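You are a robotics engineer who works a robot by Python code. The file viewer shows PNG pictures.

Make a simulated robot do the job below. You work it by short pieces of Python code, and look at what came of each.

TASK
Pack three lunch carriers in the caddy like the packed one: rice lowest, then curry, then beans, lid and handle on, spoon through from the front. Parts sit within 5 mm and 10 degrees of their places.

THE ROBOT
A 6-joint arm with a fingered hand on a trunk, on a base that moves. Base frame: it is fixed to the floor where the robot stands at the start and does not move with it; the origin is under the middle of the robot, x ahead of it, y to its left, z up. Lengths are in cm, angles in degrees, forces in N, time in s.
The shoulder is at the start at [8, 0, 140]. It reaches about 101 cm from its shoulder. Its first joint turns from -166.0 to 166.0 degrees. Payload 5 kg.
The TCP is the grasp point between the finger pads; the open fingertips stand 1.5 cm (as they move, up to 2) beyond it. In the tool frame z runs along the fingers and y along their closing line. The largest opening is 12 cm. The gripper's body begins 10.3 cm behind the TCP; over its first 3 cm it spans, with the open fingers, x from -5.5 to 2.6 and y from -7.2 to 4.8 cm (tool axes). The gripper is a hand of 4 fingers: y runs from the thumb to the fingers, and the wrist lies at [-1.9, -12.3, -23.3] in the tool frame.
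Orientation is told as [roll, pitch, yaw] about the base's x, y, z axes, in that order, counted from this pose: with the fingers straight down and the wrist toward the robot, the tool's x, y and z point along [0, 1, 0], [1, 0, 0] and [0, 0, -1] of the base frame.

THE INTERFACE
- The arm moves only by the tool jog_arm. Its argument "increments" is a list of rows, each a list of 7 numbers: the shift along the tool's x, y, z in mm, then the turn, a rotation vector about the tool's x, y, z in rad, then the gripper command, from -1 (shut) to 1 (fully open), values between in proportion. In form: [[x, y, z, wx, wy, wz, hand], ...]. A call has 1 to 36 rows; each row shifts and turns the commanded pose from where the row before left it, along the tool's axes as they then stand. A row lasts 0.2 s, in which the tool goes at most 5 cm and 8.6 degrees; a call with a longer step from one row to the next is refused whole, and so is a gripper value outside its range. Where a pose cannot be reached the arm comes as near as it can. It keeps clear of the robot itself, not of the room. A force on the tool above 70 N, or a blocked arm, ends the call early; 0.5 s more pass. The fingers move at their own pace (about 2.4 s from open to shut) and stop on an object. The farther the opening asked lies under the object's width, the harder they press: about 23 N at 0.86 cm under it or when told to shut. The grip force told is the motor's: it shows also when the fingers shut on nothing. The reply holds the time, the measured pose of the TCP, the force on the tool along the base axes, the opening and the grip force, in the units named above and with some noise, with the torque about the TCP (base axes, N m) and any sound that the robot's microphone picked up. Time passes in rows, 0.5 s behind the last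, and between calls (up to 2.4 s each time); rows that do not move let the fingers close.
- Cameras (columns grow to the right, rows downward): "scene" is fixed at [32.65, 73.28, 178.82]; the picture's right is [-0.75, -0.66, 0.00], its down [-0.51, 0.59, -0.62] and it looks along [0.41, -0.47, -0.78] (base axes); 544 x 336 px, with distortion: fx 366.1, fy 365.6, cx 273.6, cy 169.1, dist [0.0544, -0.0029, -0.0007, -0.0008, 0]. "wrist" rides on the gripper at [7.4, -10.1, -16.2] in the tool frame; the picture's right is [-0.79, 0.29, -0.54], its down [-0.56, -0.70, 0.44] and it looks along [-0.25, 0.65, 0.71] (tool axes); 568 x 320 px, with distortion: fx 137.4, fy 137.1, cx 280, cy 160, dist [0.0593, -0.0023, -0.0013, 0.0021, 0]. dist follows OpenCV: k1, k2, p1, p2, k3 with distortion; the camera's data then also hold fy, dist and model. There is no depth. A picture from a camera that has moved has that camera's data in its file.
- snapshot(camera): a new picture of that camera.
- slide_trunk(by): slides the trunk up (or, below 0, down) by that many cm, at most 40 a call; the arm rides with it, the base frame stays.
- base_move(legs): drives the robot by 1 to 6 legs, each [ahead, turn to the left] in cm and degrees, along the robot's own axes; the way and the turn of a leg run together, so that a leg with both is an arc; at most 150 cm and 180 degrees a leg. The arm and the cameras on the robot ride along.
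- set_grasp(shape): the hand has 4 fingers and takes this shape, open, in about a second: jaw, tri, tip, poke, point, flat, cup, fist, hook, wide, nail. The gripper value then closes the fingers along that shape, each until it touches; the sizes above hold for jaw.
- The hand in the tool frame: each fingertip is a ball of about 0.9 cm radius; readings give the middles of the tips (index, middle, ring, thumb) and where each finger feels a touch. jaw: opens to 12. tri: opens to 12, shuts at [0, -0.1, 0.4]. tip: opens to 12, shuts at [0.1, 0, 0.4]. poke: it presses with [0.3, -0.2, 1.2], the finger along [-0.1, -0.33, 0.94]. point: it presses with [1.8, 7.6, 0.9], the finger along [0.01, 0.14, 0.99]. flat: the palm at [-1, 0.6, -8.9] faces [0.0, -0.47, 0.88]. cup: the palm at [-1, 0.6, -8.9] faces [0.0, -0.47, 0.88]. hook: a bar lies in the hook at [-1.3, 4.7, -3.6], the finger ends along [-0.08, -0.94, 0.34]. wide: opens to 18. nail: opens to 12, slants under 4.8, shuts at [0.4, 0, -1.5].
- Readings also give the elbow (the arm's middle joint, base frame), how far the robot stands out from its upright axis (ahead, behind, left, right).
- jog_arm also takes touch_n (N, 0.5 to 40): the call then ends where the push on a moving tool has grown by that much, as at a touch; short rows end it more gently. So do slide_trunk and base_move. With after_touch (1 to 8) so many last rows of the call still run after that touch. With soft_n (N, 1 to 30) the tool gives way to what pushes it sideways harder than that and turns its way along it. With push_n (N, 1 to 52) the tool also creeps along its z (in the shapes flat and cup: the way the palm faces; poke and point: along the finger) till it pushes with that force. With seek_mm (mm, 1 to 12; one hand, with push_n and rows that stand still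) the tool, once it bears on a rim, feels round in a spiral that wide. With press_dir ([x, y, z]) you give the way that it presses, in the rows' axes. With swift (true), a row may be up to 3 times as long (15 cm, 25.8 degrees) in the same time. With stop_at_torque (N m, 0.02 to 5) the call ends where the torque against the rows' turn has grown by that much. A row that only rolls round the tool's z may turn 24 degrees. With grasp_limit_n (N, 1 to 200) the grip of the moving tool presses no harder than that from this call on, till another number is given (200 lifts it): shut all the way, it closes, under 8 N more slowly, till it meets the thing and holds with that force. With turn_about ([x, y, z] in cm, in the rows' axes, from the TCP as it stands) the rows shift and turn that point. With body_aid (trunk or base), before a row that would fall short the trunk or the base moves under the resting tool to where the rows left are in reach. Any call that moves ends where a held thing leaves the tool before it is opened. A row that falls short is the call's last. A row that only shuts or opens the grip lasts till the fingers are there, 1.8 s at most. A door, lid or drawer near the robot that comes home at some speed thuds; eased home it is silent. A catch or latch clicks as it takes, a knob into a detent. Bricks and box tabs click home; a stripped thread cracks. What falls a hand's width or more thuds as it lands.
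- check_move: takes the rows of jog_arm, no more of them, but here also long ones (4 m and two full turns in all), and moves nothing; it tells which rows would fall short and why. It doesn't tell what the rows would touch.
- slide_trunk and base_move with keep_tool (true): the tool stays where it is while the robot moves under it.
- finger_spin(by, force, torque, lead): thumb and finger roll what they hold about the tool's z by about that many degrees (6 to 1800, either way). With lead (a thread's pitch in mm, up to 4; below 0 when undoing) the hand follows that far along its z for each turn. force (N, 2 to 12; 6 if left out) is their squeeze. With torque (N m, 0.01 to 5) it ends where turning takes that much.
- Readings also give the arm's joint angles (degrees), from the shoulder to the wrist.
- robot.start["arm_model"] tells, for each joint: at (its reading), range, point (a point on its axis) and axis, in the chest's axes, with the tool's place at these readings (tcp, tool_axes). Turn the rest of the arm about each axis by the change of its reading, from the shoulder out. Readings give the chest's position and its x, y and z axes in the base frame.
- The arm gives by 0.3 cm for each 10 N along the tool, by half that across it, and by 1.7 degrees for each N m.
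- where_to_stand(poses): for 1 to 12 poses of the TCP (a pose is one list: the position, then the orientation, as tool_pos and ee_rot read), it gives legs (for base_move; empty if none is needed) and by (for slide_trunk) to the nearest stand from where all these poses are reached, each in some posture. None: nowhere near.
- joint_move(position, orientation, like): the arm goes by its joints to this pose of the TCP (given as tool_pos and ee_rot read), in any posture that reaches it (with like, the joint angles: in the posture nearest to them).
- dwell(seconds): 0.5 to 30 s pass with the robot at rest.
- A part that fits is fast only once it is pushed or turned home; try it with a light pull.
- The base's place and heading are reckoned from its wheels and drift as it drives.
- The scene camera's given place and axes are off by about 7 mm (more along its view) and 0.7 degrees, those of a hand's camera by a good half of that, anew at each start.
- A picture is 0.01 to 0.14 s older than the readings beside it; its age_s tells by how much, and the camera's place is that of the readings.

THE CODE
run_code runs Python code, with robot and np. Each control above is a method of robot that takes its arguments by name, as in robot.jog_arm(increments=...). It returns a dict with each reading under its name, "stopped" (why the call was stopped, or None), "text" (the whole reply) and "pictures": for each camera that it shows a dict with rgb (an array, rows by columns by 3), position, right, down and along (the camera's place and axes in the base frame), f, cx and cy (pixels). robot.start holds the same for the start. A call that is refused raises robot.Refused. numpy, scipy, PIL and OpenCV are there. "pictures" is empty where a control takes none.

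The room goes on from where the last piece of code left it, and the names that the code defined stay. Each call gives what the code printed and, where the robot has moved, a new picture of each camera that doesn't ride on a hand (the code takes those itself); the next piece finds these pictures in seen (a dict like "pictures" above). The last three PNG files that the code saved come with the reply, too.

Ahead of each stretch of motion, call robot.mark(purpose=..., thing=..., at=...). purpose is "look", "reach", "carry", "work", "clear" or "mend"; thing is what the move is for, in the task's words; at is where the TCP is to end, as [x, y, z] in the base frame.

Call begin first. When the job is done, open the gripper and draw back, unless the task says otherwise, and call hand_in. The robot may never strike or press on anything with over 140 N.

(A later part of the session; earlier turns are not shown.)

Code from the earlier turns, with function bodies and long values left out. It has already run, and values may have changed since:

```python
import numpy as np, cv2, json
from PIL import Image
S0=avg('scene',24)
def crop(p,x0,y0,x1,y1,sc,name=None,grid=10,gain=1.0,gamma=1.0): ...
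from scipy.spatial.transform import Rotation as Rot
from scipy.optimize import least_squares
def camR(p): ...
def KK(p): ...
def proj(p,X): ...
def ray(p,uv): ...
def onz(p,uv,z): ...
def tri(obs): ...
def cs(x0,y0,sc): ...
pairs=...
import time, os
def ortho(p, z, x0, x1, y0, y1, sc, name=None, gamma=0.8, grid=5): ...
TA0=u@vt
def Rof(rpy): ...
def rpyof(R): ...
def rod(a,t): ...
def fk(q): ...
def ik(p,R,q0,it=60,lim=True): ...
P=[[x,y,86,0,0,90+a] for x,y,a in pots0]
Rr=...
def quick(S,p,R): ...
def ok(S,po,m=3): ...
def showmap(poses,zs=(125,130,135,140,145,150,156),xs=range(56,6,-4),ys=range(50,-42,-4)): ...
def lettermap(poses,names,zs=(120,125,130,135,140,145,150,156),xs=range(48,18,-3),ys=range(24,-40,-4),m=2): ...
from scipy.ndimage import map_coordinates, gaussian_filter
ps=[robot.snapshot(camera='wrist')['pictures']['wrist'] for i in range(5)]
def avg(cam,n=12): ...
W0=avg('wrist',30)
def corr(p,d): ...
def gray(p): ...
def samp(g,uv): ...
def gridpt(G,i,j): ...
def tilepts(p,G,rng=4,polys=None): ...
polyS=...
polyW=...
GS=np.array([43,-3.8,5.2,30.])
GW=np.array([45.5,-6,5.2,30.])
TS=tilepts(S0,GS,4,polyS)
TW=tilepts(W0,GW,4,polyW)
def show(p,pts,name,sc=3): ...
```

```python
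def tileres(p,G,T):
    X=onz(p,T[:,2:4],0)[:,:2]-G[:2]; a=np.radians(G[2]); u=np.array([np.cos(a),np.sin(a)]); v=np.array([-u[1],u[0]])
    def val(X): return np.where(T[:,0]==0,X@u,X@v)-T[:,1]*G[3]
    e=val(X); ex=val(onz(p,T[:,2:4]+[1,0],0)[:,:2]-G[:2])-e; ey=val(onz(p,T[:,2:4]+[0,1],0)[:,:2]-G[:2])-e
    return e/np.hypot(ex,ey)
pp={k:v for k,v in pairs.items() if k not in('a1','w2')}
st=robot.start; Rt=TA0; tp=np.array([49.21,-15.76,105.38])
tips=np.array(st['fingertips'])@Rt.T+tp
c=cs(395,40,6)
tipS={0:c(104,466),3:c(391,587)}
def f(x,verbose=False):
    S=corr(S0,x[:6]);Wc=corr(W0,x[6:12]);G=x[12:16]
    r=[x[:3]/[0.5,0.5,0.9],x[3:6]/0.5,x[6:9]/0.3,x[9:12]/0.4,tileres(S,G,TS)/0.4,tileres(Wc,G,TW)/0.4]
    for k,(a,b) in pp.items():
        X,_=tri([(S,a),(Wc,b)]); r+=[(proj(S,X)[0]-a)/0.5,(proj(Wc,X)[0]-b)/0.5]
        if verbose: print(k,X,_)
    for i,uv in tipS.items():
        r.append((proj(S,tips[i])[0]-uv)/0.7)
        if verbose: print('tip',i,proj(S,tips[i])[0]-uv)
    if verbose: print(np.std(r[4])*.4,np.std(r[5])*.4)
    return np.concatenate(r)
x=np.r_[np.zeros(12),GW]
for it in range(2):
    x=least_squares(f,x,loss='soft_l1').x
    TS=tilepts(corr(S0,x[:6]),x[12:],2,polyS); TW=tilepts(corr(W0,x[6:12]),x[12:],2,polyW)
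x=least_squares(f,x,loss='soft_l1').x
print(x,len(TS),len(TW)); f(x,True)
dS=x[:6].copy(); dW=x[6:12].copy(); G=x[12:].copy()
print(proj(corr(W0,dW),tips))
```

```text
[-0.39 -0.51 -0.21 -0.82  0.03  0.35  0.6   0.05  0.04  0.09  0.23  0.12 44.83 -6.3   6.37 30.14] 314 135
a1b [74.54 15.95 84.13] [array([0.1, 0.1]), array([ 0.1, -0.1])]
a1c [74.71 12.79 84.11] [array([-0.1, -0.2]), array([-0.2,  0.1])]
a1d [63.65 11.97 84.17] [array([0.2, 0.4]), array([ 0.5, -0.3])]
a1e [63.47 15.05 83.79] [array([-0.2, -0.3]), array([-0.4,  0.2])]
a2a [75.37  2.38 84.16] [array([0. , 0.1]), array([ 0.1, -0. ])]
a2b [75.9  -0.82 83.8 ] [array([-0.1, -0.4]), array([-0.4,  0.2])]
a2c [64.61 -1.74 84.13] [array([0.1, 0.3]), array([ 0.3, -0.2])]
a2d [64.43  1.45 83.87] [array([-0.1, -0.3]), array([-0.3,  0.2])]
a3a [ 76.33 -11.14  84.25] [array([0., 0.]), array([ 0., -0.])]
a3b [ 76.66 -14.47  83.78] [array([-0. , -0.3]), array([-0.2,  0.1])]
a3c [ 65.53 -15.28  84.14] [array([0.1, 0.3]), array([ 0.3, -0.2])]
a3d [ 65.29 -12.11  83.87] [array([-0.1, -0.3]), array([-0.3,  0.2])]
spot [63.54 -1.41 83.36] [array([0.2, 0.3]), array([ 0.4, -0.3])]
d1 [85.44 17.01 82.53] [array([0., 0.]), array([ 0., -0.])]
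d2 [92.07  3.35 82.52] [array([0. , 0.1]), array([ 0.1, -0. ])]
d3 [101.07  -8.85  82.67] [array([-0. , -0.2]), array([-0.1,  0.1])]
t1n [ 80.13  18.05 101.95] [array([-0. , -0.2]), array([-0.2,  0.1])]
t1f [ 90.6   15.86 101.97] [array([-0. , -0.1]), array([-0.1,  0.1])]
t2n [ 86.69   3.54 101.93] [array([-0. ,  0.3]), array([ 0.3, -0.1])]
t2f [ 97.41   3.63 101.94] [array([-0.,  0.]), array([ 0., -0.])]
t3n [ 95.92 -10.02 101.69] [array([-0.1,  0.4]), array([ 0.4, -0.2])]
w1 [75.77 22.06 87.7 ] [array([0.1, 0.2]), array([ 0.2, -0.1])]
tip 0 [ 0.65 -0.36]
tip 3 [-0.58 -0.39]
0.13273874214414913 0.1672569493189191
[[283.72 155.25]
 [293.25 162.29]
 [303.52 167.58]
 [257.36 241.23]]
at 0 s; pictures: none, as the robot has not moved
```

```python
SC=corr(S0,dS); WC=corr(W0,dW)
def circ(c,r,n=60,a0=0,a1=360):
    a=np.radians(np.linspace(a0,a1,n,endpoint=(a1-a0)<360)); return np.c_[c[0]+r*np.cos(a),c[1]+r*np.sin(a),np.full(n,c[2])]
def over(p,curves,box,sc,name=None,gamma=0.8,pts=None,grid=10,gain=1.0):
    o=crop(p,*box,sc,gamma=gamma,grid=grid,gain=gain)
    cols=[(255,0,0),(0,255,255),(255,0,255),(0,90,255),(255,255,0)]
    for i,cv in enumerate(curves):
        col=cols[0]
        if isinstance(cv,tuple): cv,ci=cv; col=cols[ci]
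        uv=(proj(p,cv)-box[:2]+0.5)*sc-0.5
        if len(uv)==1: cv2.circle(o,tuple(np.round(uv[0]).astype(int).tolist()),2,col,-1)
        else: cv2.polylines(o,[np.round(uv*16).astype(np.int32)],False,col,1,cv2.LINE_AA,4)
    if pts is not None:
        for q in pts: cv2.circle(o,tuple(np.round((np.array(q)-box[:2]+.5)*sc-.5).astype(int).tolist()),2,(0,255,0),-1)
    if name: Image.fromarray(o).save(name)
    return o
def ridge(p,P,T,rng=2.5,sign=1,wd=1.5,thr=8,g=None):
    # bright (sign 1) or dark ridge, or edge (sign 0), near 3D curve points P with tangents T
    if g is None: g=np.asarray(p['rgb'],np.float32).min(2)
    a=proj(p,P); tg=proj(p,P+0.01*T)-a; tg/=np.linalg.norm(tg,axis=1)[:,None]; nr=np.c_[-tg[:,1],tg[:,0]]
    t=np.arange(-rng,rng+.01,0.05); U=a[:,None]+t[None,:,None]*nr[:,None]
    def s(o): return samp(g,U+o*nr[:,None])
    if sign==0: r=np.abs(s(wd)-s(-wd)); rr=r
    else: c,l,h=sign*s(0),sign*s(wd),sign*s(-wd); r=c-(l+h)/2; rr=c-np.maximum(l,h)
    m=r.argmax(1); i=np.arange(len(P)); good=(rr[i,m]>thr)&(m>1)&(m<len(t)-2)&(a[:,0]>2)&(a[:,1]>2)&(a[:,0]<g.shape[1]-3)&(a[:,1]<g.shape[0]-3)
    return U[i,m],nr,good
def ctan(n=60,a0=0,a1=360):
    a=np.radians(np.linspace(a0,a1,n,endpoint=(a1-a0)<360)); return np.c_[-np.sin(a),np.cos(a),0*a]
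s6=cs(115,120,6)
rim0={'c1':(841,968),'b1':(1036,720),'r1':(600,787),'c2':(806,570),'b2':(389,659),'r2':(595,426),'r3':(183,499),'b3':(407,332),'c3':(641,135)}
POT={}
for k,uv in rim0.items():
    z=89.2 if k[0]=='r' else 87.4
    POT[k]=np.r_[onz(SC,s6(*uv),z)[0],4.8]
def fitrim(views,x,fixz=None,fixr=None,it=4,rng=2.5):
    x=np.array(x,float)
    for i in range(it):
        obs=[(p,)+ridge(p,circ(x,x[3]),ctan(),rng if i<2 else 1.2,1,1.3 if p['cam']=='scene' else 2.2) for p in views]
        def f(y): return np.concatenate([(((proj(p,circ(y,y[3]))-U)*N).sum(1))[g]/0.3 for p,U,N,g in obs]+[[(y[2]-fixz)*100] if fixz else [(y[2]-x[2])*.1],[(y[3]-fixr)*100] if fixr else []])
        x=least_squares(f,x,loss='soft_l1').x
    return x,[g.sum() for *_,g in obs],np.std(f(x))*.3
for k in POT:
    print(k,*fitrim([SC,WC] if k in('b1','c2','r2','c3') else [SC],POT[k],fixz=None if k in('b1','c2','r2','c3') else POT[k][2],rng=3))
over(WC,[circ(v,v[3]) for v in POT.values()],(0,0,260,100),6,'a.png')
over(SC,[circ(v,v[3]) for v in POT.values()],(115,120,320,320),6,'b.png')
```

```text
c1 [61.9  47.8  87.4   4.93] [np.int64(59)] 0.15318549849770385
b1 [63.66 32.76 86.66  4.93] [np.int64(57), np.int64(41)] 0.1566459848985299
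r1 [75.11 49.41 89.2   4.91] [np.int64(38)] 0.15443225881180567
c2 [77.16 34.27 87.28  4.93] [np.int64(60), np.int64(58)] 0.1891960942233492
b2 [88.48 50.94 87.4   4.89] [np.int64(58)] 0.22254167622313523
r2 [90.44 35.78 88.87  4.85] [np.int64(38), np.int64(19)] 0.35201043650775765
r3 [101.82  52.31  89.2    4.83] [np.int64(33)] 0.3828597995177431
b3 [103.61  37.58  87.4    4.91] [np.int64(49)] 0.2949514274438025
c3 [104.79  19.35  87.36   4.89] [np.int64(46), np.int64(48)] 0.2268025982859495
at 0 s; pictures: a.png, b.png
```

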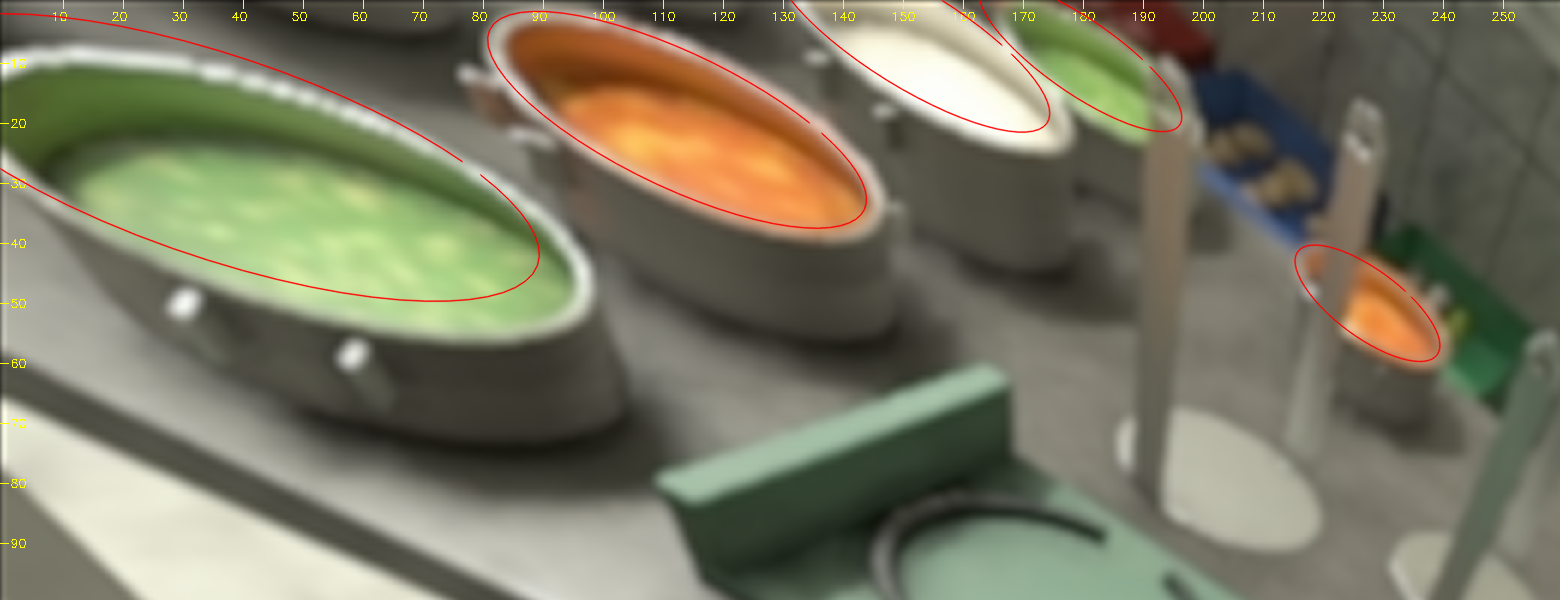

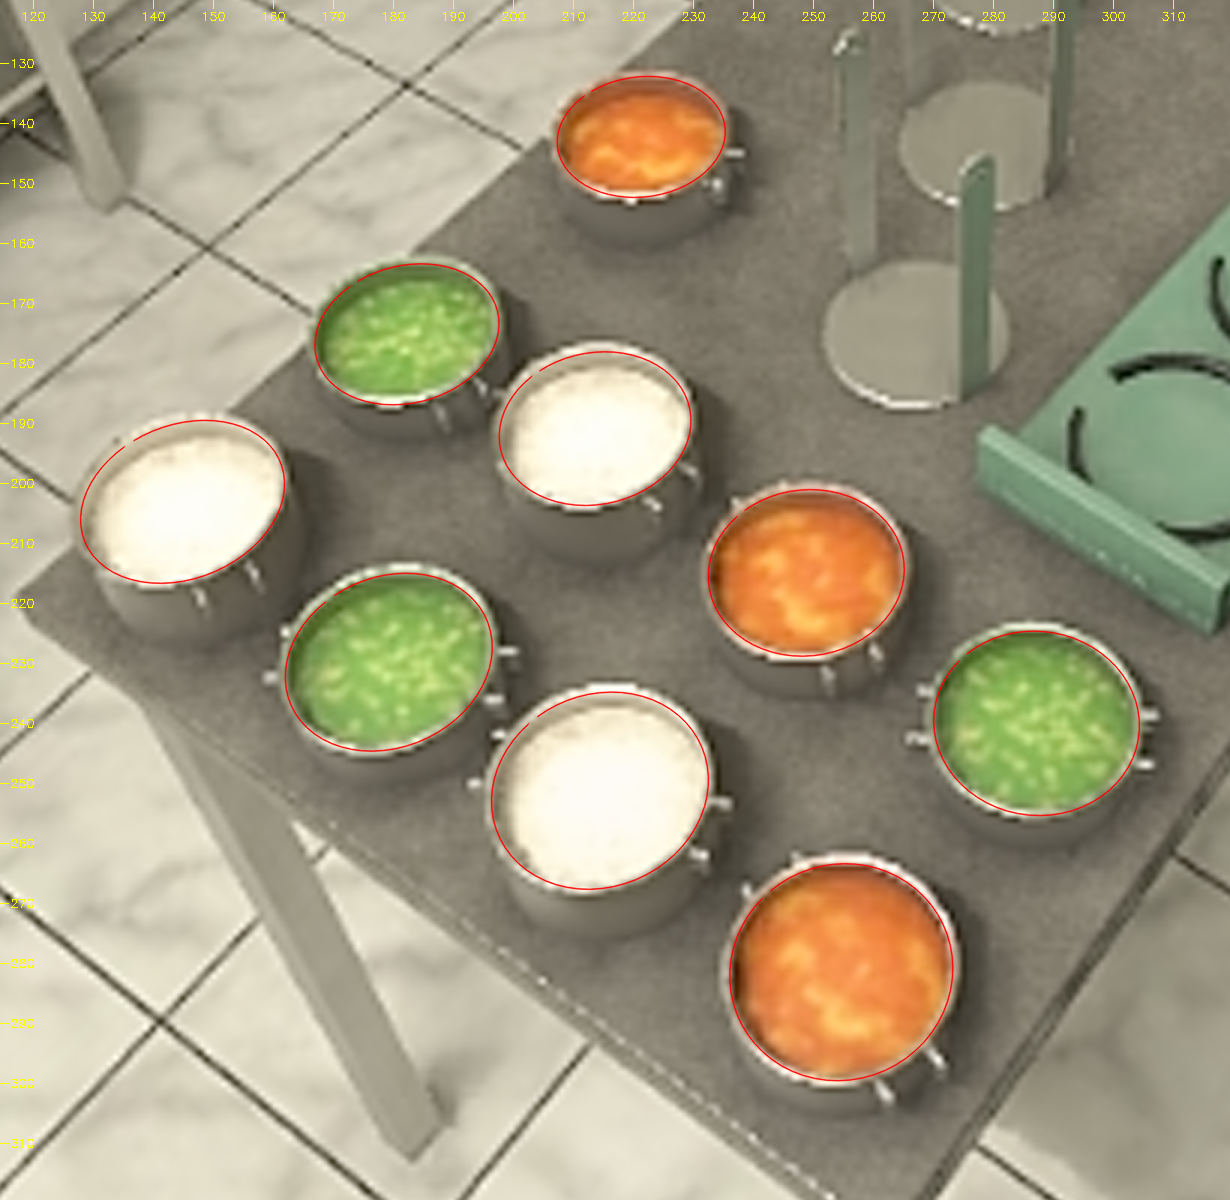

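```python
ZR={'r':88.85,'c':87.3,'b':86.68}
for k in POT:
    x0=np.r_[onz(SC,s6(*rim0[k]),ZR[k[0]])[0],4.93]
    POT[k]=fitrim([SC],x0,fixz=ZR[k[0]],fixr=4.93,rng=2)[0]
lug={'c1':[(937,1060),(886,1094),(797,857),(747,890)],'b1':[(1149,715),(1146,764),(924,691),(914,738)],'r1':[(722,802),(700,854),(499,735),(476,783)],
'c2':[(876,654),(828,677),(785,487),(737,503)],'b2':[(507,651),(494,699),(286,632),(270,678)],'r2':[(688,468),(653,504)],'r3':[(253,572),(200,597)],'b3':[(482,387),(440,411)],'c3':[(734,153),(716,184)]}
PY={}
for k,L in lug.items():
    X=onz(SC,[s6(*u) for u in L],ZR[k[0]]-0.5)[:,:2]-POT[k][:2]
    n=X[:2].mean(0); a=np.degrees(np.arctan2(-n[1],-n[0])); d=X[0]-X[1]; a2=np.degrees(np.arctan2(d[0],-d[1]))
    a3=np.degrees(np.arctan2(*(X[2:].mean(0)-n)[::-1])) if len(L)==4 else np.nan
    PY[k]=a3 if len(L)==4 else a
    print(k,POT[k],'yaw',round(a,1),round(a2,1),round(a3,1),'r',np.linalg.norm(n).round(2),'gap',np.linalg.norm(d).round(2))
ZT=82.3
SEAT=np.array([[69.1,13.95],[70.08,0.3],[70.95,-13.25]]); CY=3.9
def rep(S,po):
    out=[]
    for z in np.arange(118,156.1,2):
        o=quick(np.r_[S,z],po[:3],Rof(po[3:]))
        if o and 8<o['el']<146 and o['w']<114: out.append((z,o))
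    if not out: return 'NO'
    z,o=out[-1]; z0,o0=out[0]
    return 'z %d..%d  top: el %.0f w %.0f E %s | low: el %.0f Ez %.0f'%(z0,z,o['el'],o['w'],o['E'].round(0),o0['el'],o0['E'][2])
def potpose(k,dz=-1.5):
    a=np.radians(PY[k]); return [POT[k][0]-1.45*np.cos(a),POT[k][1]-1.45*np.sin(a),POT[k][2]+dz,0,0,90+PY[k]]
def seatpose(i,z,yaw=90): return [SEAT[i][0]-1.45*(yaw==90),SEAT[i][1],z,0,0,yaw+CY]
for S,ks,ss in[((42,-3),['r3','c3','b2','b3'],[0]),((40,-15),['r1','r2','b3','c2'],[1]),((32,-24),['r2','c1','c2','b1'],[1,2])]:
    print(S)
    for k in ks: print('  ',k,rep(S,potpose(k)))
    for i in ss: print('   seat',i,rep(S,seatpose(i,108.7)))
for i in range(3): print('frame',i,rep((42,-3),seatpose(i,101,0)),'|',rep((42,-3),seatpose(i,99,0)))
```

```text
c1 [61.93 47.78 87.3   4.93] yaw -13.8 -14.8 -13.4 r 5.58 gap 2.55
b1 [63.62 32.78 86.68  4.93] yaw 32.1 35.1 34.7 r 5.45 gap 2.57
r1 [75.28 49.32 88.85  4.93] yaw 22.3 23.8 23.4 r 5.44 gap 2.62
c2 [77.11 34.29 87.3   4.93] yaw -22.6 -19.5 -21.9 r 5.71 gap 2.58
b2 [88.91 50.77 86.68  4.93] yaw 33.5 35.6 35.6 r 5.48 gap 2.62
r2 [90.37 35.82 88.85  4.92] yaw 1.6 5.8 nan r 5.4 gap 2.68
r3 [102.01  52.22  88.85   4.92] yaw -15.9 -16.3 nan r 5.51 gap 2.62
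b3 [104.14  37.29  86.68   4.93] yaw -9.2 -9.7 nan r 5.76 gap 2.53
c3 [104.82  19.32  87.3    4.93] yaw 16.9 21.7 nan r 5.61 gap 2.57
(42, -3)
   r3 z 118..132  top: el 11 w 52 E [ 72.  20. 117.] | low: el 33 Ez 103
   c3 z 118..140  top: el 15 w 82 E [ 76.   3. 119.] | low: el 49 Ez 98
   b2 z 118..134  top: el 14 w 78 E [ 70.  20. 116.] | low: el 40 Ez 100
   b3 z 118..142  top: el 11 w 53 E [ 74.  12. 121.] | low: el 52 Ez 96
   seat 0 z 154..156  top: el 121 w 110 E [ 41.  -3. 115.] | low: el 123 Ez 113
(40, -15)
   r1 z 118..144  top: el 10 w 56 E [ 61.  13. 123.] | low: el 53 Ez 97
   r2 z 118..148  top: el 18 w 53 E [ 66.   4. 123.] | low: el 62 Ez 95
   b3 NO
   c2 z 118..156  top: el 48 w 39 E [ 51.  -2. 119.] | low: el 95 Ez 86
   seat 1 z 156..156  top: el 117 w 112 E [ 42. -15. 115.] | low: el 117 Ez 115
(32, -24)
   r2 NO
   c1 z 118..144  top: el 15 w 35 E [ 46.   6. 121.] | low: el 56 Ez 96
   c2 z 118..150  top: el 16 w 32 E [ 52.  -1. 123.] | low: el 67 Ez 93
   b1 z 118..150  top: el 21 w 63 E [ 51.  -1. 122.] | low: el 70 Ez 92
   seat 1 z 150..156  top: el 102 w 104 E [ 42. -21. 117.] | low: el 107 Ez 112
   seat 2 NO
frame 0 z 138..156  top: el 120 w 73 E [ 33. -12. 117.] | low: el 143 Ez 97 | z 136..156  top: el 117 w 70 E [ 32. -12. 117.] | low: el 143 Ez 95
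frame 1 z 142..156  top: el 124 w 62 E [ 24.  -4. 119.] | low: el 144 Ez 102 | z 140..156  top: el 121 w 58 E [ 24.  -4. 119.] | low: el 144 Ez 100
frame 2 z 138..156  top: el 120 w 74 E [ 32.   4. 117.] | low: el 142 Ez 97 | z 136..156  top: el 117 w 71 E [ 32.   5. 117.] | low: el 142 Ez 95
at 0 s; pictures: none, as the robot has not moved
```

```python
from scipy.spatial.transform import Slerp
ST=dict(robot.start); LOG=[]
def upd(r,quiet=False):
    global ST
    ST=r; LOG.append({k:v for k,v in r.items() if k!='pictures'})
    if not quiet:
        print('t',r['time'],'pos',r['tool_pos'],'rot',r['ee_rot'],'F',r['ft_force'],'M',r['moment'],'w',r['gripper_width'],r['gripper_force'],'q',r['joint angles'],'chest',r['chest position'],'STOP' if r['stopped'] else '',r['stopped'] or '')
        ex={k:v for k,v in r.items() if k not in robot.start}
        if ex: print('   ',ex)
    return r
def cur(): return np.array(ST['tool_pos'],float),Rof(ST['ee_rot'])
def gv(w): return float(np.clip(w/6-1,-1,1))
GRIP=1.0
def dense(wps,start=None,blend=4.0,kw=0.57):
    # wps: (pos, rpy or R, grip value[, blend]); returns a dense path with rounded corners
    p0,Rr0=start or cur(); Rm=lambda r: r if np.ndim(r)==2 else Rof(r)
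    N=[np.r_[p0,0,0,0,GRIP]]; B=[0]
    for w in wps:
        N.append(np.r_[w[0],Rot.from_matrix(Rm(w[1])@Rr0.T).as_rotvec() if w[1] is not None else N[-1][3:6],w[2] if w[2] is not None else N[-1][6]]); B.append(w[3] if len(w)>3 else blend)
    ln=lambda a,b:max(np.linalg.norm(a[:3]-b[:3]),kw*np.degrees(np.linalg.norm(a[3:6]-b[3:6])),1e-6)
    D=[N[0]]
    for i in range(1,len(N)):
        if i<len(N)-1 and B[i]>0:
            la,lb=ln(N[i-1],N[i]),ln(N[i],N[i+1])
            a=N[i]+(N[i-1]-N[i])*min(B[i]/la,0.5 if i>1 else 0.9); b=N[i]+(N[i+1]-N[i])*min(B[i]/lb,0.5 if i<len(N)-2 else 0.9)
            D+=list(np.linspace(D[-1],a,30)[1:]); D+=[(1-t)**2*a+2*t*(1-t)*N[i]+t*t*b for t in np.linspace(0,1,20)[1:]]
        else: D+=list(np.linspace(D[-1],N[i],30)[1:])
    D=np.array(D); s=np.r_[0,np.cumsum([ln(a,b) for a,b in zip(D[:-1],D[1:])])]
    return D,s,Rr0
def plan(wps,v=4.0,acc=1.0,dec=None,start=None,blend=4.0,vend=0):
    D,s,Rr0=dense(wps,start,blend); L=s[-1]; dec=dec or acc
    ss=np.linspace(0,L,2000); m=(ss[1:]+ss[:-1])/2
    vv=np.minimum(v,np.minimum(np.sqrt(2*acc*m),np.sqrt(vend**2+2*dec*(L-m)))); T=np.r_[0,np.cumsum(np.diff(ss)/vv)]
    n=max(1,int(np.ceil(T[-1]))); sk=np.interp(np.linspace(0,T[-1],n+1),T,ss)
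    X=np.array([np.interp(sk,s,D[:,j]) for j in range(7)]).T
    return [(x[:3],Rot.from_rotvec(x[3:6]).as_matrix()@Rr0,x[6]) for x in X]
def rowsof(Pz):
    return [[*(Ra.T@(b-a)*10).round(3).tolist(),*Rot.from_matrix(Ra.T@Rb).as_rotvec().round(6).tolist(),float(np.clip(g,-1,1))] for (a,Ra,_),(b,Rb,g) in zip(Pz[:-1],Pz[1:])]
def ikpath(Pz,dz=0,verbose=True,q=None):
    cp=np.array(ST['chest position'])+[0,0,dz]; CA=np.array(ST['chest axes']).T; q=np.array(ST['joint angles'] if q is None else q,float); out=[]
    for p,R,g in Pz:
        q,e=ik(CA.T@(p-cp),CA.T@R,q); E=CA@fk(q)[2][3]+cp; out.append(np.r_[q,e,E])
    out=np.array(out)
    if verbose: print('rows',len(Pz)-1,'ikerr %.2f'%out[:,7].max(),'qmin',out[:,:7].min(0).round(0),'qmax',out[:,:7].max(0).round(0),'dq',np.abs(np.diff(out[:,:7],axis=0)).max().round(0),'elbow zmin',out[out[:,10].argmin(),8:].round(0))
    return out
def run(Pz,tail=0,quiet=False,**kw):
    global GRIP
    rows=rowsof(Pz); rows+=[[0,0,0,0,0,0,rows[-1][6]]]*tail
    assert len(rows)<=36,len(rows)
    r=upd(robot.jog_arm(increments=rows,**kw),quiet); GRIP=rows[-1][6]; return r
def go(wps,v=4.0,acc=1.0,dec=None,blend=4.0,tail=0,**kw):
    Pz=plan(wps,v,acc,dec,blend=blend); o=ikpath(Pz)
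    assert o[:,7].max()<0.8,'ik'
    return run(Pz,tail,**kw)
VIEWS={}
def look(name,n=16,scene=True):
    w=avg('wrist',n); w['st']={k:v for k,v in ST.items() if k!='pictures'}; VIEWS[name]=w
    if scene: s=avg('scene',8); s['st']=w['st']; VIEWS[name+'_s']=s
    return w
W0['st']=S0['st']={k:v for k,v in robot.start.items() if k!='pictures'}
robot.mark(purpose='reach',thing='first carrier frame',at=[85.4,17.3,99])
upd(robot.slide_trunk(by=15.5))
r=upd(robot.base_move(legs=[[20.6,-15]])); print(r['text'])
w=look('s0')
crop(w,0,0,568,320,3,'a.png',grid=20); crop(VIEWS['s0_s'],0,0,544,336,3,'b.png',grid=20)
```

```text
t 2.3 pos [49.17, -15.68, 120.89] rot [0.0, -0.2, 0.0] F [0.1, -0.3, 0.4] M [0.0, -0.05, -0.05] w 11.97 0.0 q [31.5, 13.4, 0.0, 136.0, 20.3, -115.1, -17.1] chest [-0.01, 0.11, 155.68]  
t 4.5 pos [64.18, -30.63, 120.82] rot [0.0, 0.0, -15.2] F [-0.6, 0.2, 0.3] M [0.01, 0.01, -0.01] w 11.97 0.1 q [31.5, 13.5, 0.0, 136.0, 20.3, -115.2, -17.0] chest [20.83, -2.6, 155.53]  
time: 4.5
tool_pos: [64.18, -30.63, 120.82]
ee_rot: [0.0, 0.0, -15.2]
ft_force: [-0.6, 0.2, 0.3]
moment: [0.01, 0.01, -0.01]
gripper_width: 11.97
gripper_force: 0.1
shape: jaw
fingertips: [[0.85, 6.81, 0.4], [-1.43, 6.88, 0.5], [-3.53, 6.86, 0.03], [-0.04, -6.88, 0.29]]
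joint angles: [31.5, 13.5, 0.0, 136.0, 20.3, -115.2, -17.0]
elbow: [37.37, -14.32, 116.84]
trunk travel left (down, up): [-83.4, 0.6]
robot x, y, heading: [20.76, -2.54, -15.2]
stands out: [58.6, 29.6, 33.8, 33.8]
chest position: [20.83, -2.6, 155.53]
chest axes: [[0.9654, -0.2609, -0.0014], [0.2609, 0.9654, 0.0004], [0.0012, -0.0007, 1.0]]
at 4 s; pictures: scene, a.png, b.png
```

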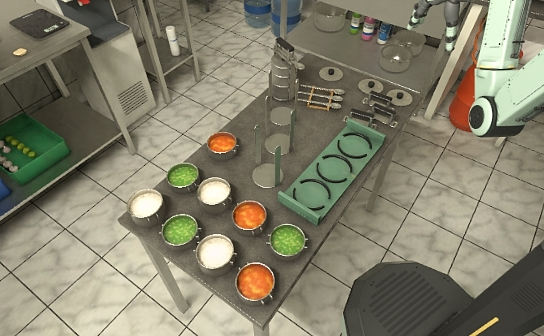

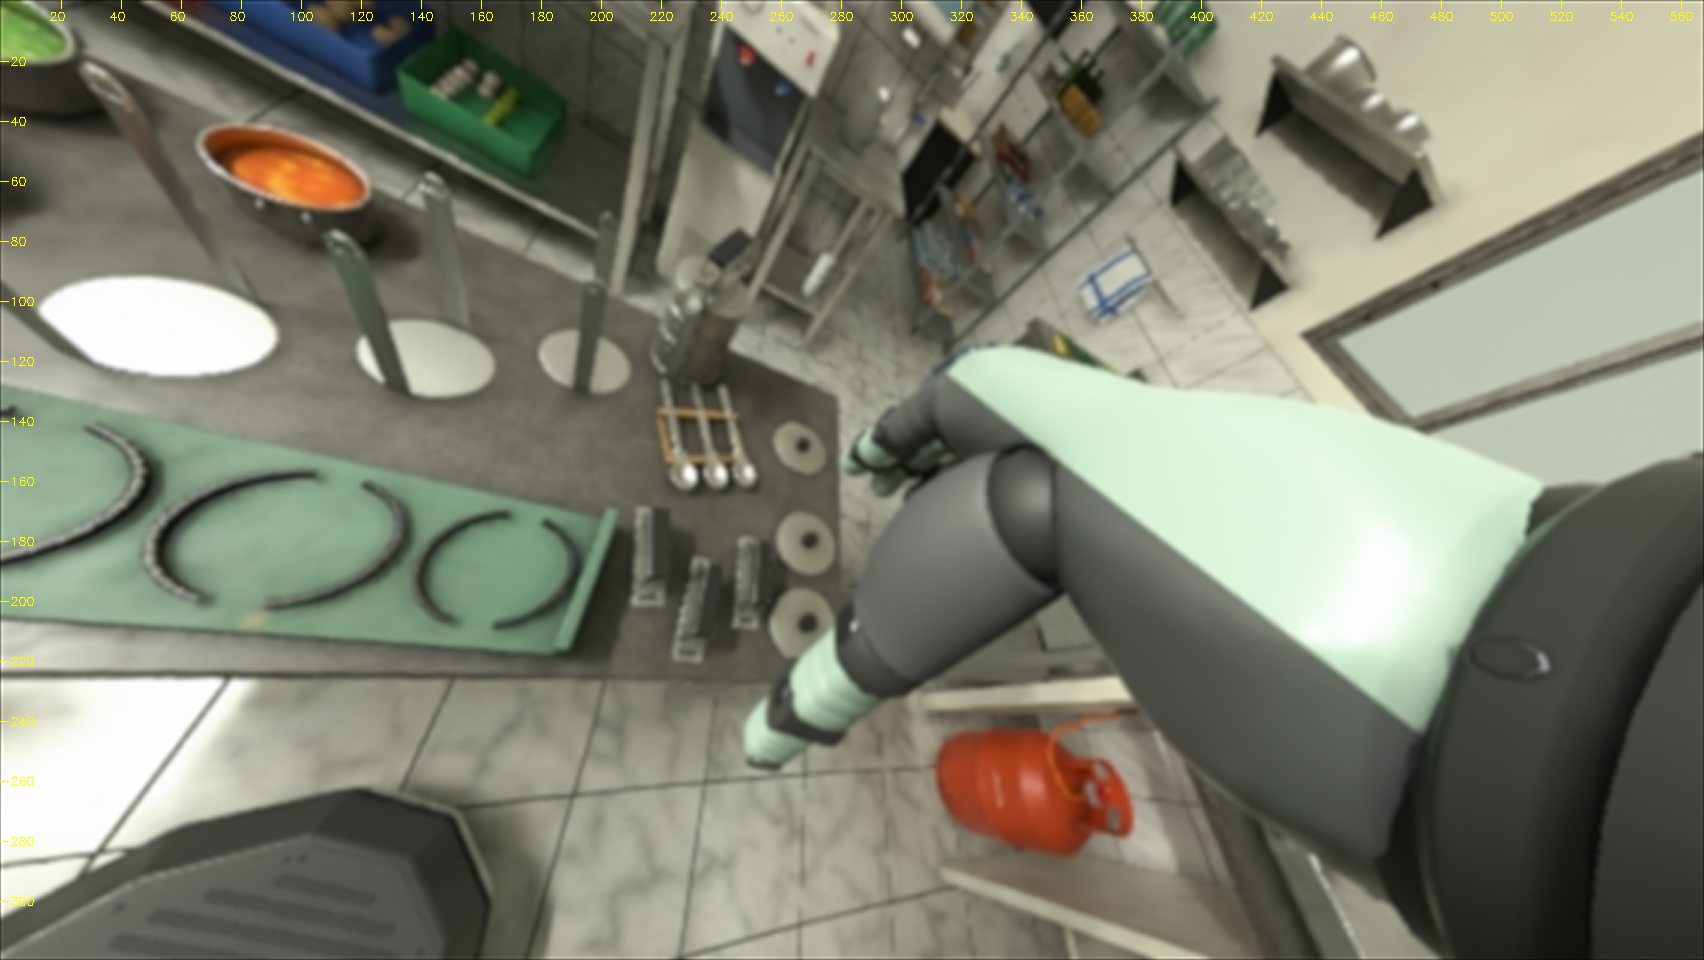

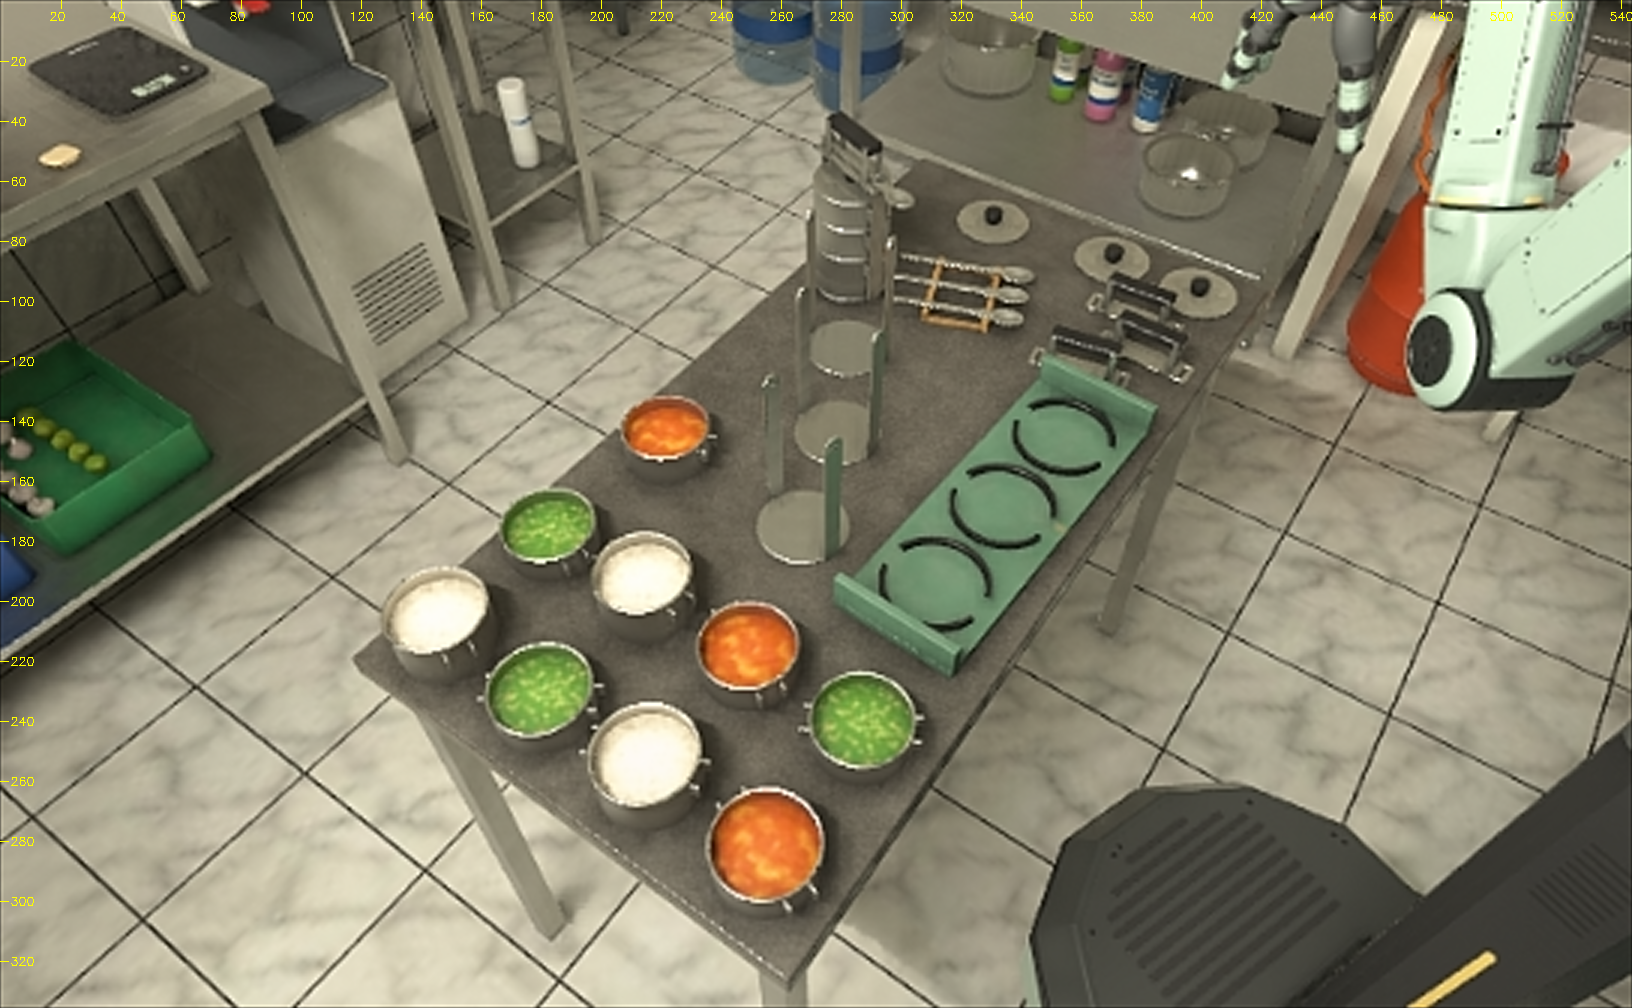

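```python
PAR={};PRI={}
def par(n,v,sig,mean=None):
    PAR[n]=np.array(v,float); PRI[n]=(np.array(v if mean is None else mean,float),np.broadcast_to(np.array(sig,float),PAR[n].shape).copy())
par('dS',dS,[.5,.5,.9,.5,.5,.5],np.zeros(6)); par('dW',dW,[.3,.3,.3,.4,.4,.4],np.zeros(6)); par('G',G,10)
par('T-1',[0,0,0],1e-3); par('T0',[0,0,0],[1,1,1])
par('caddy',[70.08,0.3,3.9],5); par('cdim',[13.6,5.65,84.0],2)
for k in POT: par(k,[*POT[k][:2],PY[k]],[3,3,10])
par('pz',[88.85,87.3,86.68,4.93],1)
STAND=0
def Rz(a): a=np.radians(a); return np.array([[np.cos(a),-np.sin(a),0],[np.sin(a),np.cos(a),0],[0,0,1.]])
C0=np.array([70,0,0.])
def toW(X,stand=None,P=PAR): T=P['T%d'%(STAND if stand is None else stand)]; return (np.asarray(X)-C0)@Rz(T[2]).T+C0+[T[0],T[1],0]
def toB(X,stand=None,P=PAR): T=P['T%d'%(STAND if stand is None else stand)]; return (np.asarray(X)-C0-[T[0],T[1],0])@Rz(T[2])+C0
def cam(p,P=PAR):
    if isinstance(p,str): p=VIEWS[p]
    if p['cam']=='scene': return corr(p,P['dS'])
    q=corr(p,P['dW']); T=P['T%d'%p['stand']]; v=P['v_'+p['name']]
    Rv=Rot.from_rotvec(np.radians(v[3:])).as_matrix(); Rw=Rz(T[2])@Rv; tc=np.array(p['st']['tool_pos'])
    q['position']=toW(tc+v[:3]+Rv@(q['position']-tc),p['stand'],P)
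    for k in('right','down','along'): q[k]=Rw@q[k]
    return q
def reg(name,p,stand):
    p['name']=name;p['stand']=stand;VIEWS[name]=p
    if p['cam']=='wrist': par('v_'+name,np.zeros(6),[.05,.05,.05,.1,.1,.1])
reg('W0',W0,-1);reg('S0',S0,-1);reg('s0',VIEWS['s0'],0);reg('s0_s',VIEWS['s0_s'],0)
def look(name,n=20,scene=True):
    w=avg('wrist',n); w['st']={k:v for k,v in ST.items() if k!='pictures'}; reg(name,w,STAND)
    if scene: s=avg('scene',6); s['st']=w['st']; reg(name+'_s',s,STAND)
    return w
# the hand's mask in the wrist picture (open jaw)
def handmask(p):
    m=np.zeros((320,568),np.uint8)
    cv2.fillPoly(m,[np.array([(244,255),(246,236),(262,217),(278,196),(288,172),(276,160),(278,145),(312,118),(335,110),(390,125),(440,130),(520,155),(568,145),(568,320),(450,320),(420,280),(350,205),(300,238),(282,254),(260,262)],np.int32)],1); return m
def seat(i,P=PAR):
    c=P['caddy']; return np.r_[c[:2],0]+Rz(c[2])@[0,(1-i)*P['cdim'][0],0]
def arcfn(i,side,n=24):
    a0=25+180*side
    return lambda P: circ([*seat(i,P)[:2],P['cdim'][2]],P['cdim'][1],n,a0+P['caddy'][2],a0+130+P['caddy'][2])
def rimfn(k,n=48): return lambda P: circ([*P[k][:2],P['pz']['rcb'.index(k[0])]],P['pz'][3],n)
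OBS={}
def tang(X,closed): return (np.roll(X,-1,0)-np.roll(X,1,0)) if closed else np.gradient(X,axis=0)
def addcurve(view,key,fn,sign,closed=False,rng=2.0,wd=None,thr=10,sig=0.4,chan='min',keep=None,size=0.3):
    p=cam(view); X=fn(PAR); T=tang(X,closed); T/=np.linalg.norm(T,axis=1)[:,None]
    rgb=np.asarray(p['rgb'],np.float32); g=rgb.min(2) if chan=='min' else rgb[...,1]
    if wd is None:
        uv=proj(p,X); px=np.median(np.linalg.norm(proj(p,X+0.01*np.array([.7,.7,0]))-uv,axis=1))*100
        wd=max(1.3,size*px*1.5) if p['cam']=='scene' else max(2.2,size*px*1.5)
    U,N,good=ridge(p,X,T,rng,sign,wd,thr,g)
    c=(X-p['position'])@camR(p).T; good&=c[:,2]>0.3*np.linalg.norm(c,axis=1)
    if p['cam']=='wrist':
        m=p.get('mask',None); m=handmask(p) if m is None else m
        good&=m[np.clip(U[:,1],0,319).astype(int),np.clip(U[:,0],0,567).astype(int)]==0
    if keep is not None: good&=keep(X,U)
    if good.sum()>=3: OBS[(view,key)]=('c',fn,U[good],N[good],good,sig)
    else: OBS.pop((view,key),None)
    return int(good.sum())
def addpt(view,key,fn,uv,sig=0.4): OBS[(view,key)]=('p',fn,np.atleast_2d(np.array(uv,float)),sig)
def addtiles(view,polys,rng=2): OBS[(view,'tiles')]=('t',tilepts(cam(view),PAR['G'],rng,polys),0.5)
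def res1(c,o,P):
    if o[0]=='c': return ((proj(c,o[1](P)[o[4]])-o[2])*o[3]).sum(1)/o[5]
    if o[0]=='p': return (proj(c,o[1](P))-o[2]).ravel()/o[3]
    if o[0]=='t': return tileres(c,P['G'],o[1])/o[2]
class Spy(dict):
    def __getitem__(s,k): s.used.add(k); return dict.__getitem__(s,k)
def solve(free=None,sel=None,it=8,verbose=True):
    keys=[k for k in OBS if sel is None or sel(k)]; deps={}
    for k in keys:
        sp=Spy(PAR); sp.used=set(); res1(cam(k[0],sp),OBS[k],sp); deps[k]=sp.used
    if free is None: free=sorted(set().union(*deps.values()))
    keys=[k for k in keys if deps[k]&set(free)]
    off=dict(zip(free,np.cumsum([0]+[len(PAR[n]) for n in free]))); n=sum(len(PAR[f]) for f in free)
    for i in range(it):
        H=np.zeros((n,n));b=np.zeros(n); cams={}
        def gc(v,tag):
            if (v,tag) not in cams: cams[(v,tag)]=cam(v)
            return cams[(v,tag)]
        for k in keys:
            r=res1(gc(k[0],None),OBS[k],PAR); w=1/(1+(r/1.5)**2); J=[];I=[]
            for f in deps[k]&set(free):
                iscam=f in('dS','dW') or f[:2]=='v_' or (f[0]=='T' and f[1:].lstrip('-').isdigit())
                for j in range(len(PAR[f])):
                    PAR[f][j]+=1e-3; J.append((res1(gc(k[0],(f,j) if iscam else None),OBS[k],PAR)-r)*1e3); PAR[f][j]-=1e-3; I.append(off[f]+j)
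            J=np.array(J); H[np.ix_(I,I)]+=(J*w)@J.T; b[I]+=(J*w)@r
        for f in free:
            m,s=PRI[f]; I=off[f]+np.arange(len(m)); H[I,I]+=1/s**2; b[I]+=(PAR[f]-m)/s**2
        d=-np.linalg.solve(H,b)
        for f in free: PAR[f]+=d[off[f]:off[f]+len(PAR[f])]
        if np.abs(d).max()<2e-3: break
    sd=np.sqrt(np.diag(np.linalg.inv(H)))
    if verbose:
        for f in free:
            if verbose is True or f in verbose: print(f,PAR[f],'+-',sd[off[f]:off[f]+len(PAR[f])])
    return keys
def report(sel=None):
    for k,o in OBS.items():
        if sel is None or sel(k):
            r=res1(cam(k[0]),o,PAR)*o[-1]; print(k,len(r),'med %.2f rms %.2f'%(np.median(np.abs(r)),np.sqrt(np.mean(r**2))), r.round(1) if o[0]=='p' else '')
def addrings(v,idx=(0,1,2),rng=2.0,keep=None):
    return [addcurve(v,'arc%d%d'%(i,s),arcfn(i,s),-1,rng=rng,thr=12,chan='g',size=0.45,keep=keep) for i in idx for s in(0,1)]
addtiles('S0',polyS);addtiles('W0',polyW)
addtiles('s0',[[(0,232),(240,232),(240,262),(300,262),(300,320),(172,320),(165,275),(125,255),(0,280)]],3)
for rng in(4,2):
    for v in('S0','W0','s0'): print(addrings(v,rng=rng))
    for k in POT: addcurve('S0',k,rimfn(k),1,True)
    for k in('b1','c2','r2','c3'): addcurve('W0',k,rimfn(k),1,True,size=.2)
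    addcurve('s0','c3',rimfn('c3'),1,True,rng=rng,size=.2)
    t0=time.time(); solve(verbose=rng==2); print(time.time()-t0)
report()
over(cam('s0'),[arcfn(i,s)(PAR) for i in range(3) for s in(0,1)]+[rimfn('c3')(PAR)],(0,10,290,230),5,'a.png')
```

```text
[18, 24, 24, 21, 24, 23]
[22, 24, 24, 24, 24, 23]
[0, 14, 19, 17, 24, 23]
3.431394577026367
[17, 24, 24, 24, 24, 23]
[22, 24, 24, 24, 24, 24]
[0, 19, 23, 23, 24, 22]
G [44.52 -5.91  6.31 30.08] +- [0.29 0.28 0.25 0.06]
T-1 [-0. -0.  0.] +- [0. 0. 0.]
T0 [-0.33  0.53  0.28] +- [0.15 0.15 0.15]
b1 [63.36 32.97 34.69] +- [ 0.27  0.29 10.  ]
b2 [88.64 50.94 35.56] +- [ 0.31  0.36 10.  ]
b3 [103.82  37.45  -9.25] +- [ 0.3   0.39 10.  ]
c1 [ 61.69  47.96 -13.41] +- [ 0.3  0.3 10. ]
c2 [ 76.83  34.47 -21.95] +- [ 0.28  0.32 10.  ]
c3 [104.46  19.52  16.91] +- [ 0.28  0.39 10.  ]
caddy [69.71  0.72  3.76] +- [0.27 0.29 0.25]
cdim [13.59  5.73 83.6 ] +- [0.03 0.01 0.17]
dS [-0.33 -0.15 -0.15 -0.79  0.01  0.32] +- [0.34 0.26 0.4  0.03 0.16 0.19]
dW [-0.01  0.15  0.01  0.15  0.21  0.06] +- [0.26 0.25 0.26 0.15 0.14 0.19]
pz [88.52 87.05 86.44  4.91] +- [0.2  0.18 0.18 0.01]
r1 [75.06 49.47 23.35] +- [ 0.31  0.33 10.  ]
r2 [90.17 35.97  1.59] +- [ 0.29  0.36 10.  ]
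r3 [101.93  52.42 -15.88] +- [ 0.33  0.4  10.  ]
v_W0 [-0.   -0.   -0.01  0.   -0.    0.  ] +- [0.05 0.05 0.04 0.07 0.08 0.1 ]
v_s0 [-0.    0.    0.01  0.    0.01  0.01] +- [0.05 0.05 0.04 0.07 0.08 0.1 ]
2.5971450805664062
('S0', 'tiles') 314 med 0.07 rms 0.14 
('W0', 'tiles') 135 med 0.11 rms 0.18 
('s0', 'tiles') 53 med 0.11 rms 0.18 
('S0', 'arc00') 17 med 0.27 rms 0.70 
('S0', 'arc01') 24 med 0.17 rms 0.26 
('S0', 'arc10') 24 med 0.10 rms 0.13 
('S0', 'arc11') 24 med 0.13 rms 0.32 
('S0', 'arc20') 24 med 0.07 rms 0.10 
('S0', 'arc21') 23 med 0.11 rms 0.43 
('W0', 'arc00') 22 med 0.25 rms 0.62 
('W0', 'arc01') 24 med 0.10 rms 0.16 
('W0', 'arc10') 24 med 0.15 rms 0.18 
('W0', 'arc11') 24 med 0.13 rms 0.15 
('W0', 'arc20') 24 med 0.06 rms 0.10 
('W0', 'arc21') 24 med 0.11 rms 0.23 
('s0', 'arc01') 19 med 0.30 rms 0.96 
('s0', 'arc10') 23 med 0.22 rms 0.46 
('s0', 'arc11') 23 med 0.50 rms 0.56 
('s0', 'arc20') 24 med 0.21 rms 0.23 
('s0', 'arc21') 22 med 0.55 rms 0.58 
('S0', 'c1') 46 med 0.10 rms 0.18 
('S0', 'b1') 45 med 0.10 rms 0.25 
('S0', 'r1') 28 med 0.08 rms 0.13 
('S0', 'c2') 48 med 0.09 rms 0.15 
('S0', 'b2') 46 med 0.13 rms 0.39 
('S0', 'r2') 30 med 0.18 rms 0.38 
('S0', 'r3') 25 med 0.28 rms 0.51 
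('S0', 'b3') 39 med 0.12 rms 0.23 
('S0', 'c3') 37 med 0.16 rms 0.35 
('W0', 'b1') 30 med 0.07 rms 0.15 
('W0', 'c2') 46 med 0.11 rms 0.15 
('W0', 'r2') 13 med 0.22 rms 0.46 
('W0', 'c3') 37 med 0.21 rms 0.29 
('s0', 'c3') 44 med 0.11 rms 0.18
at 4 s; pictures: a.png
```

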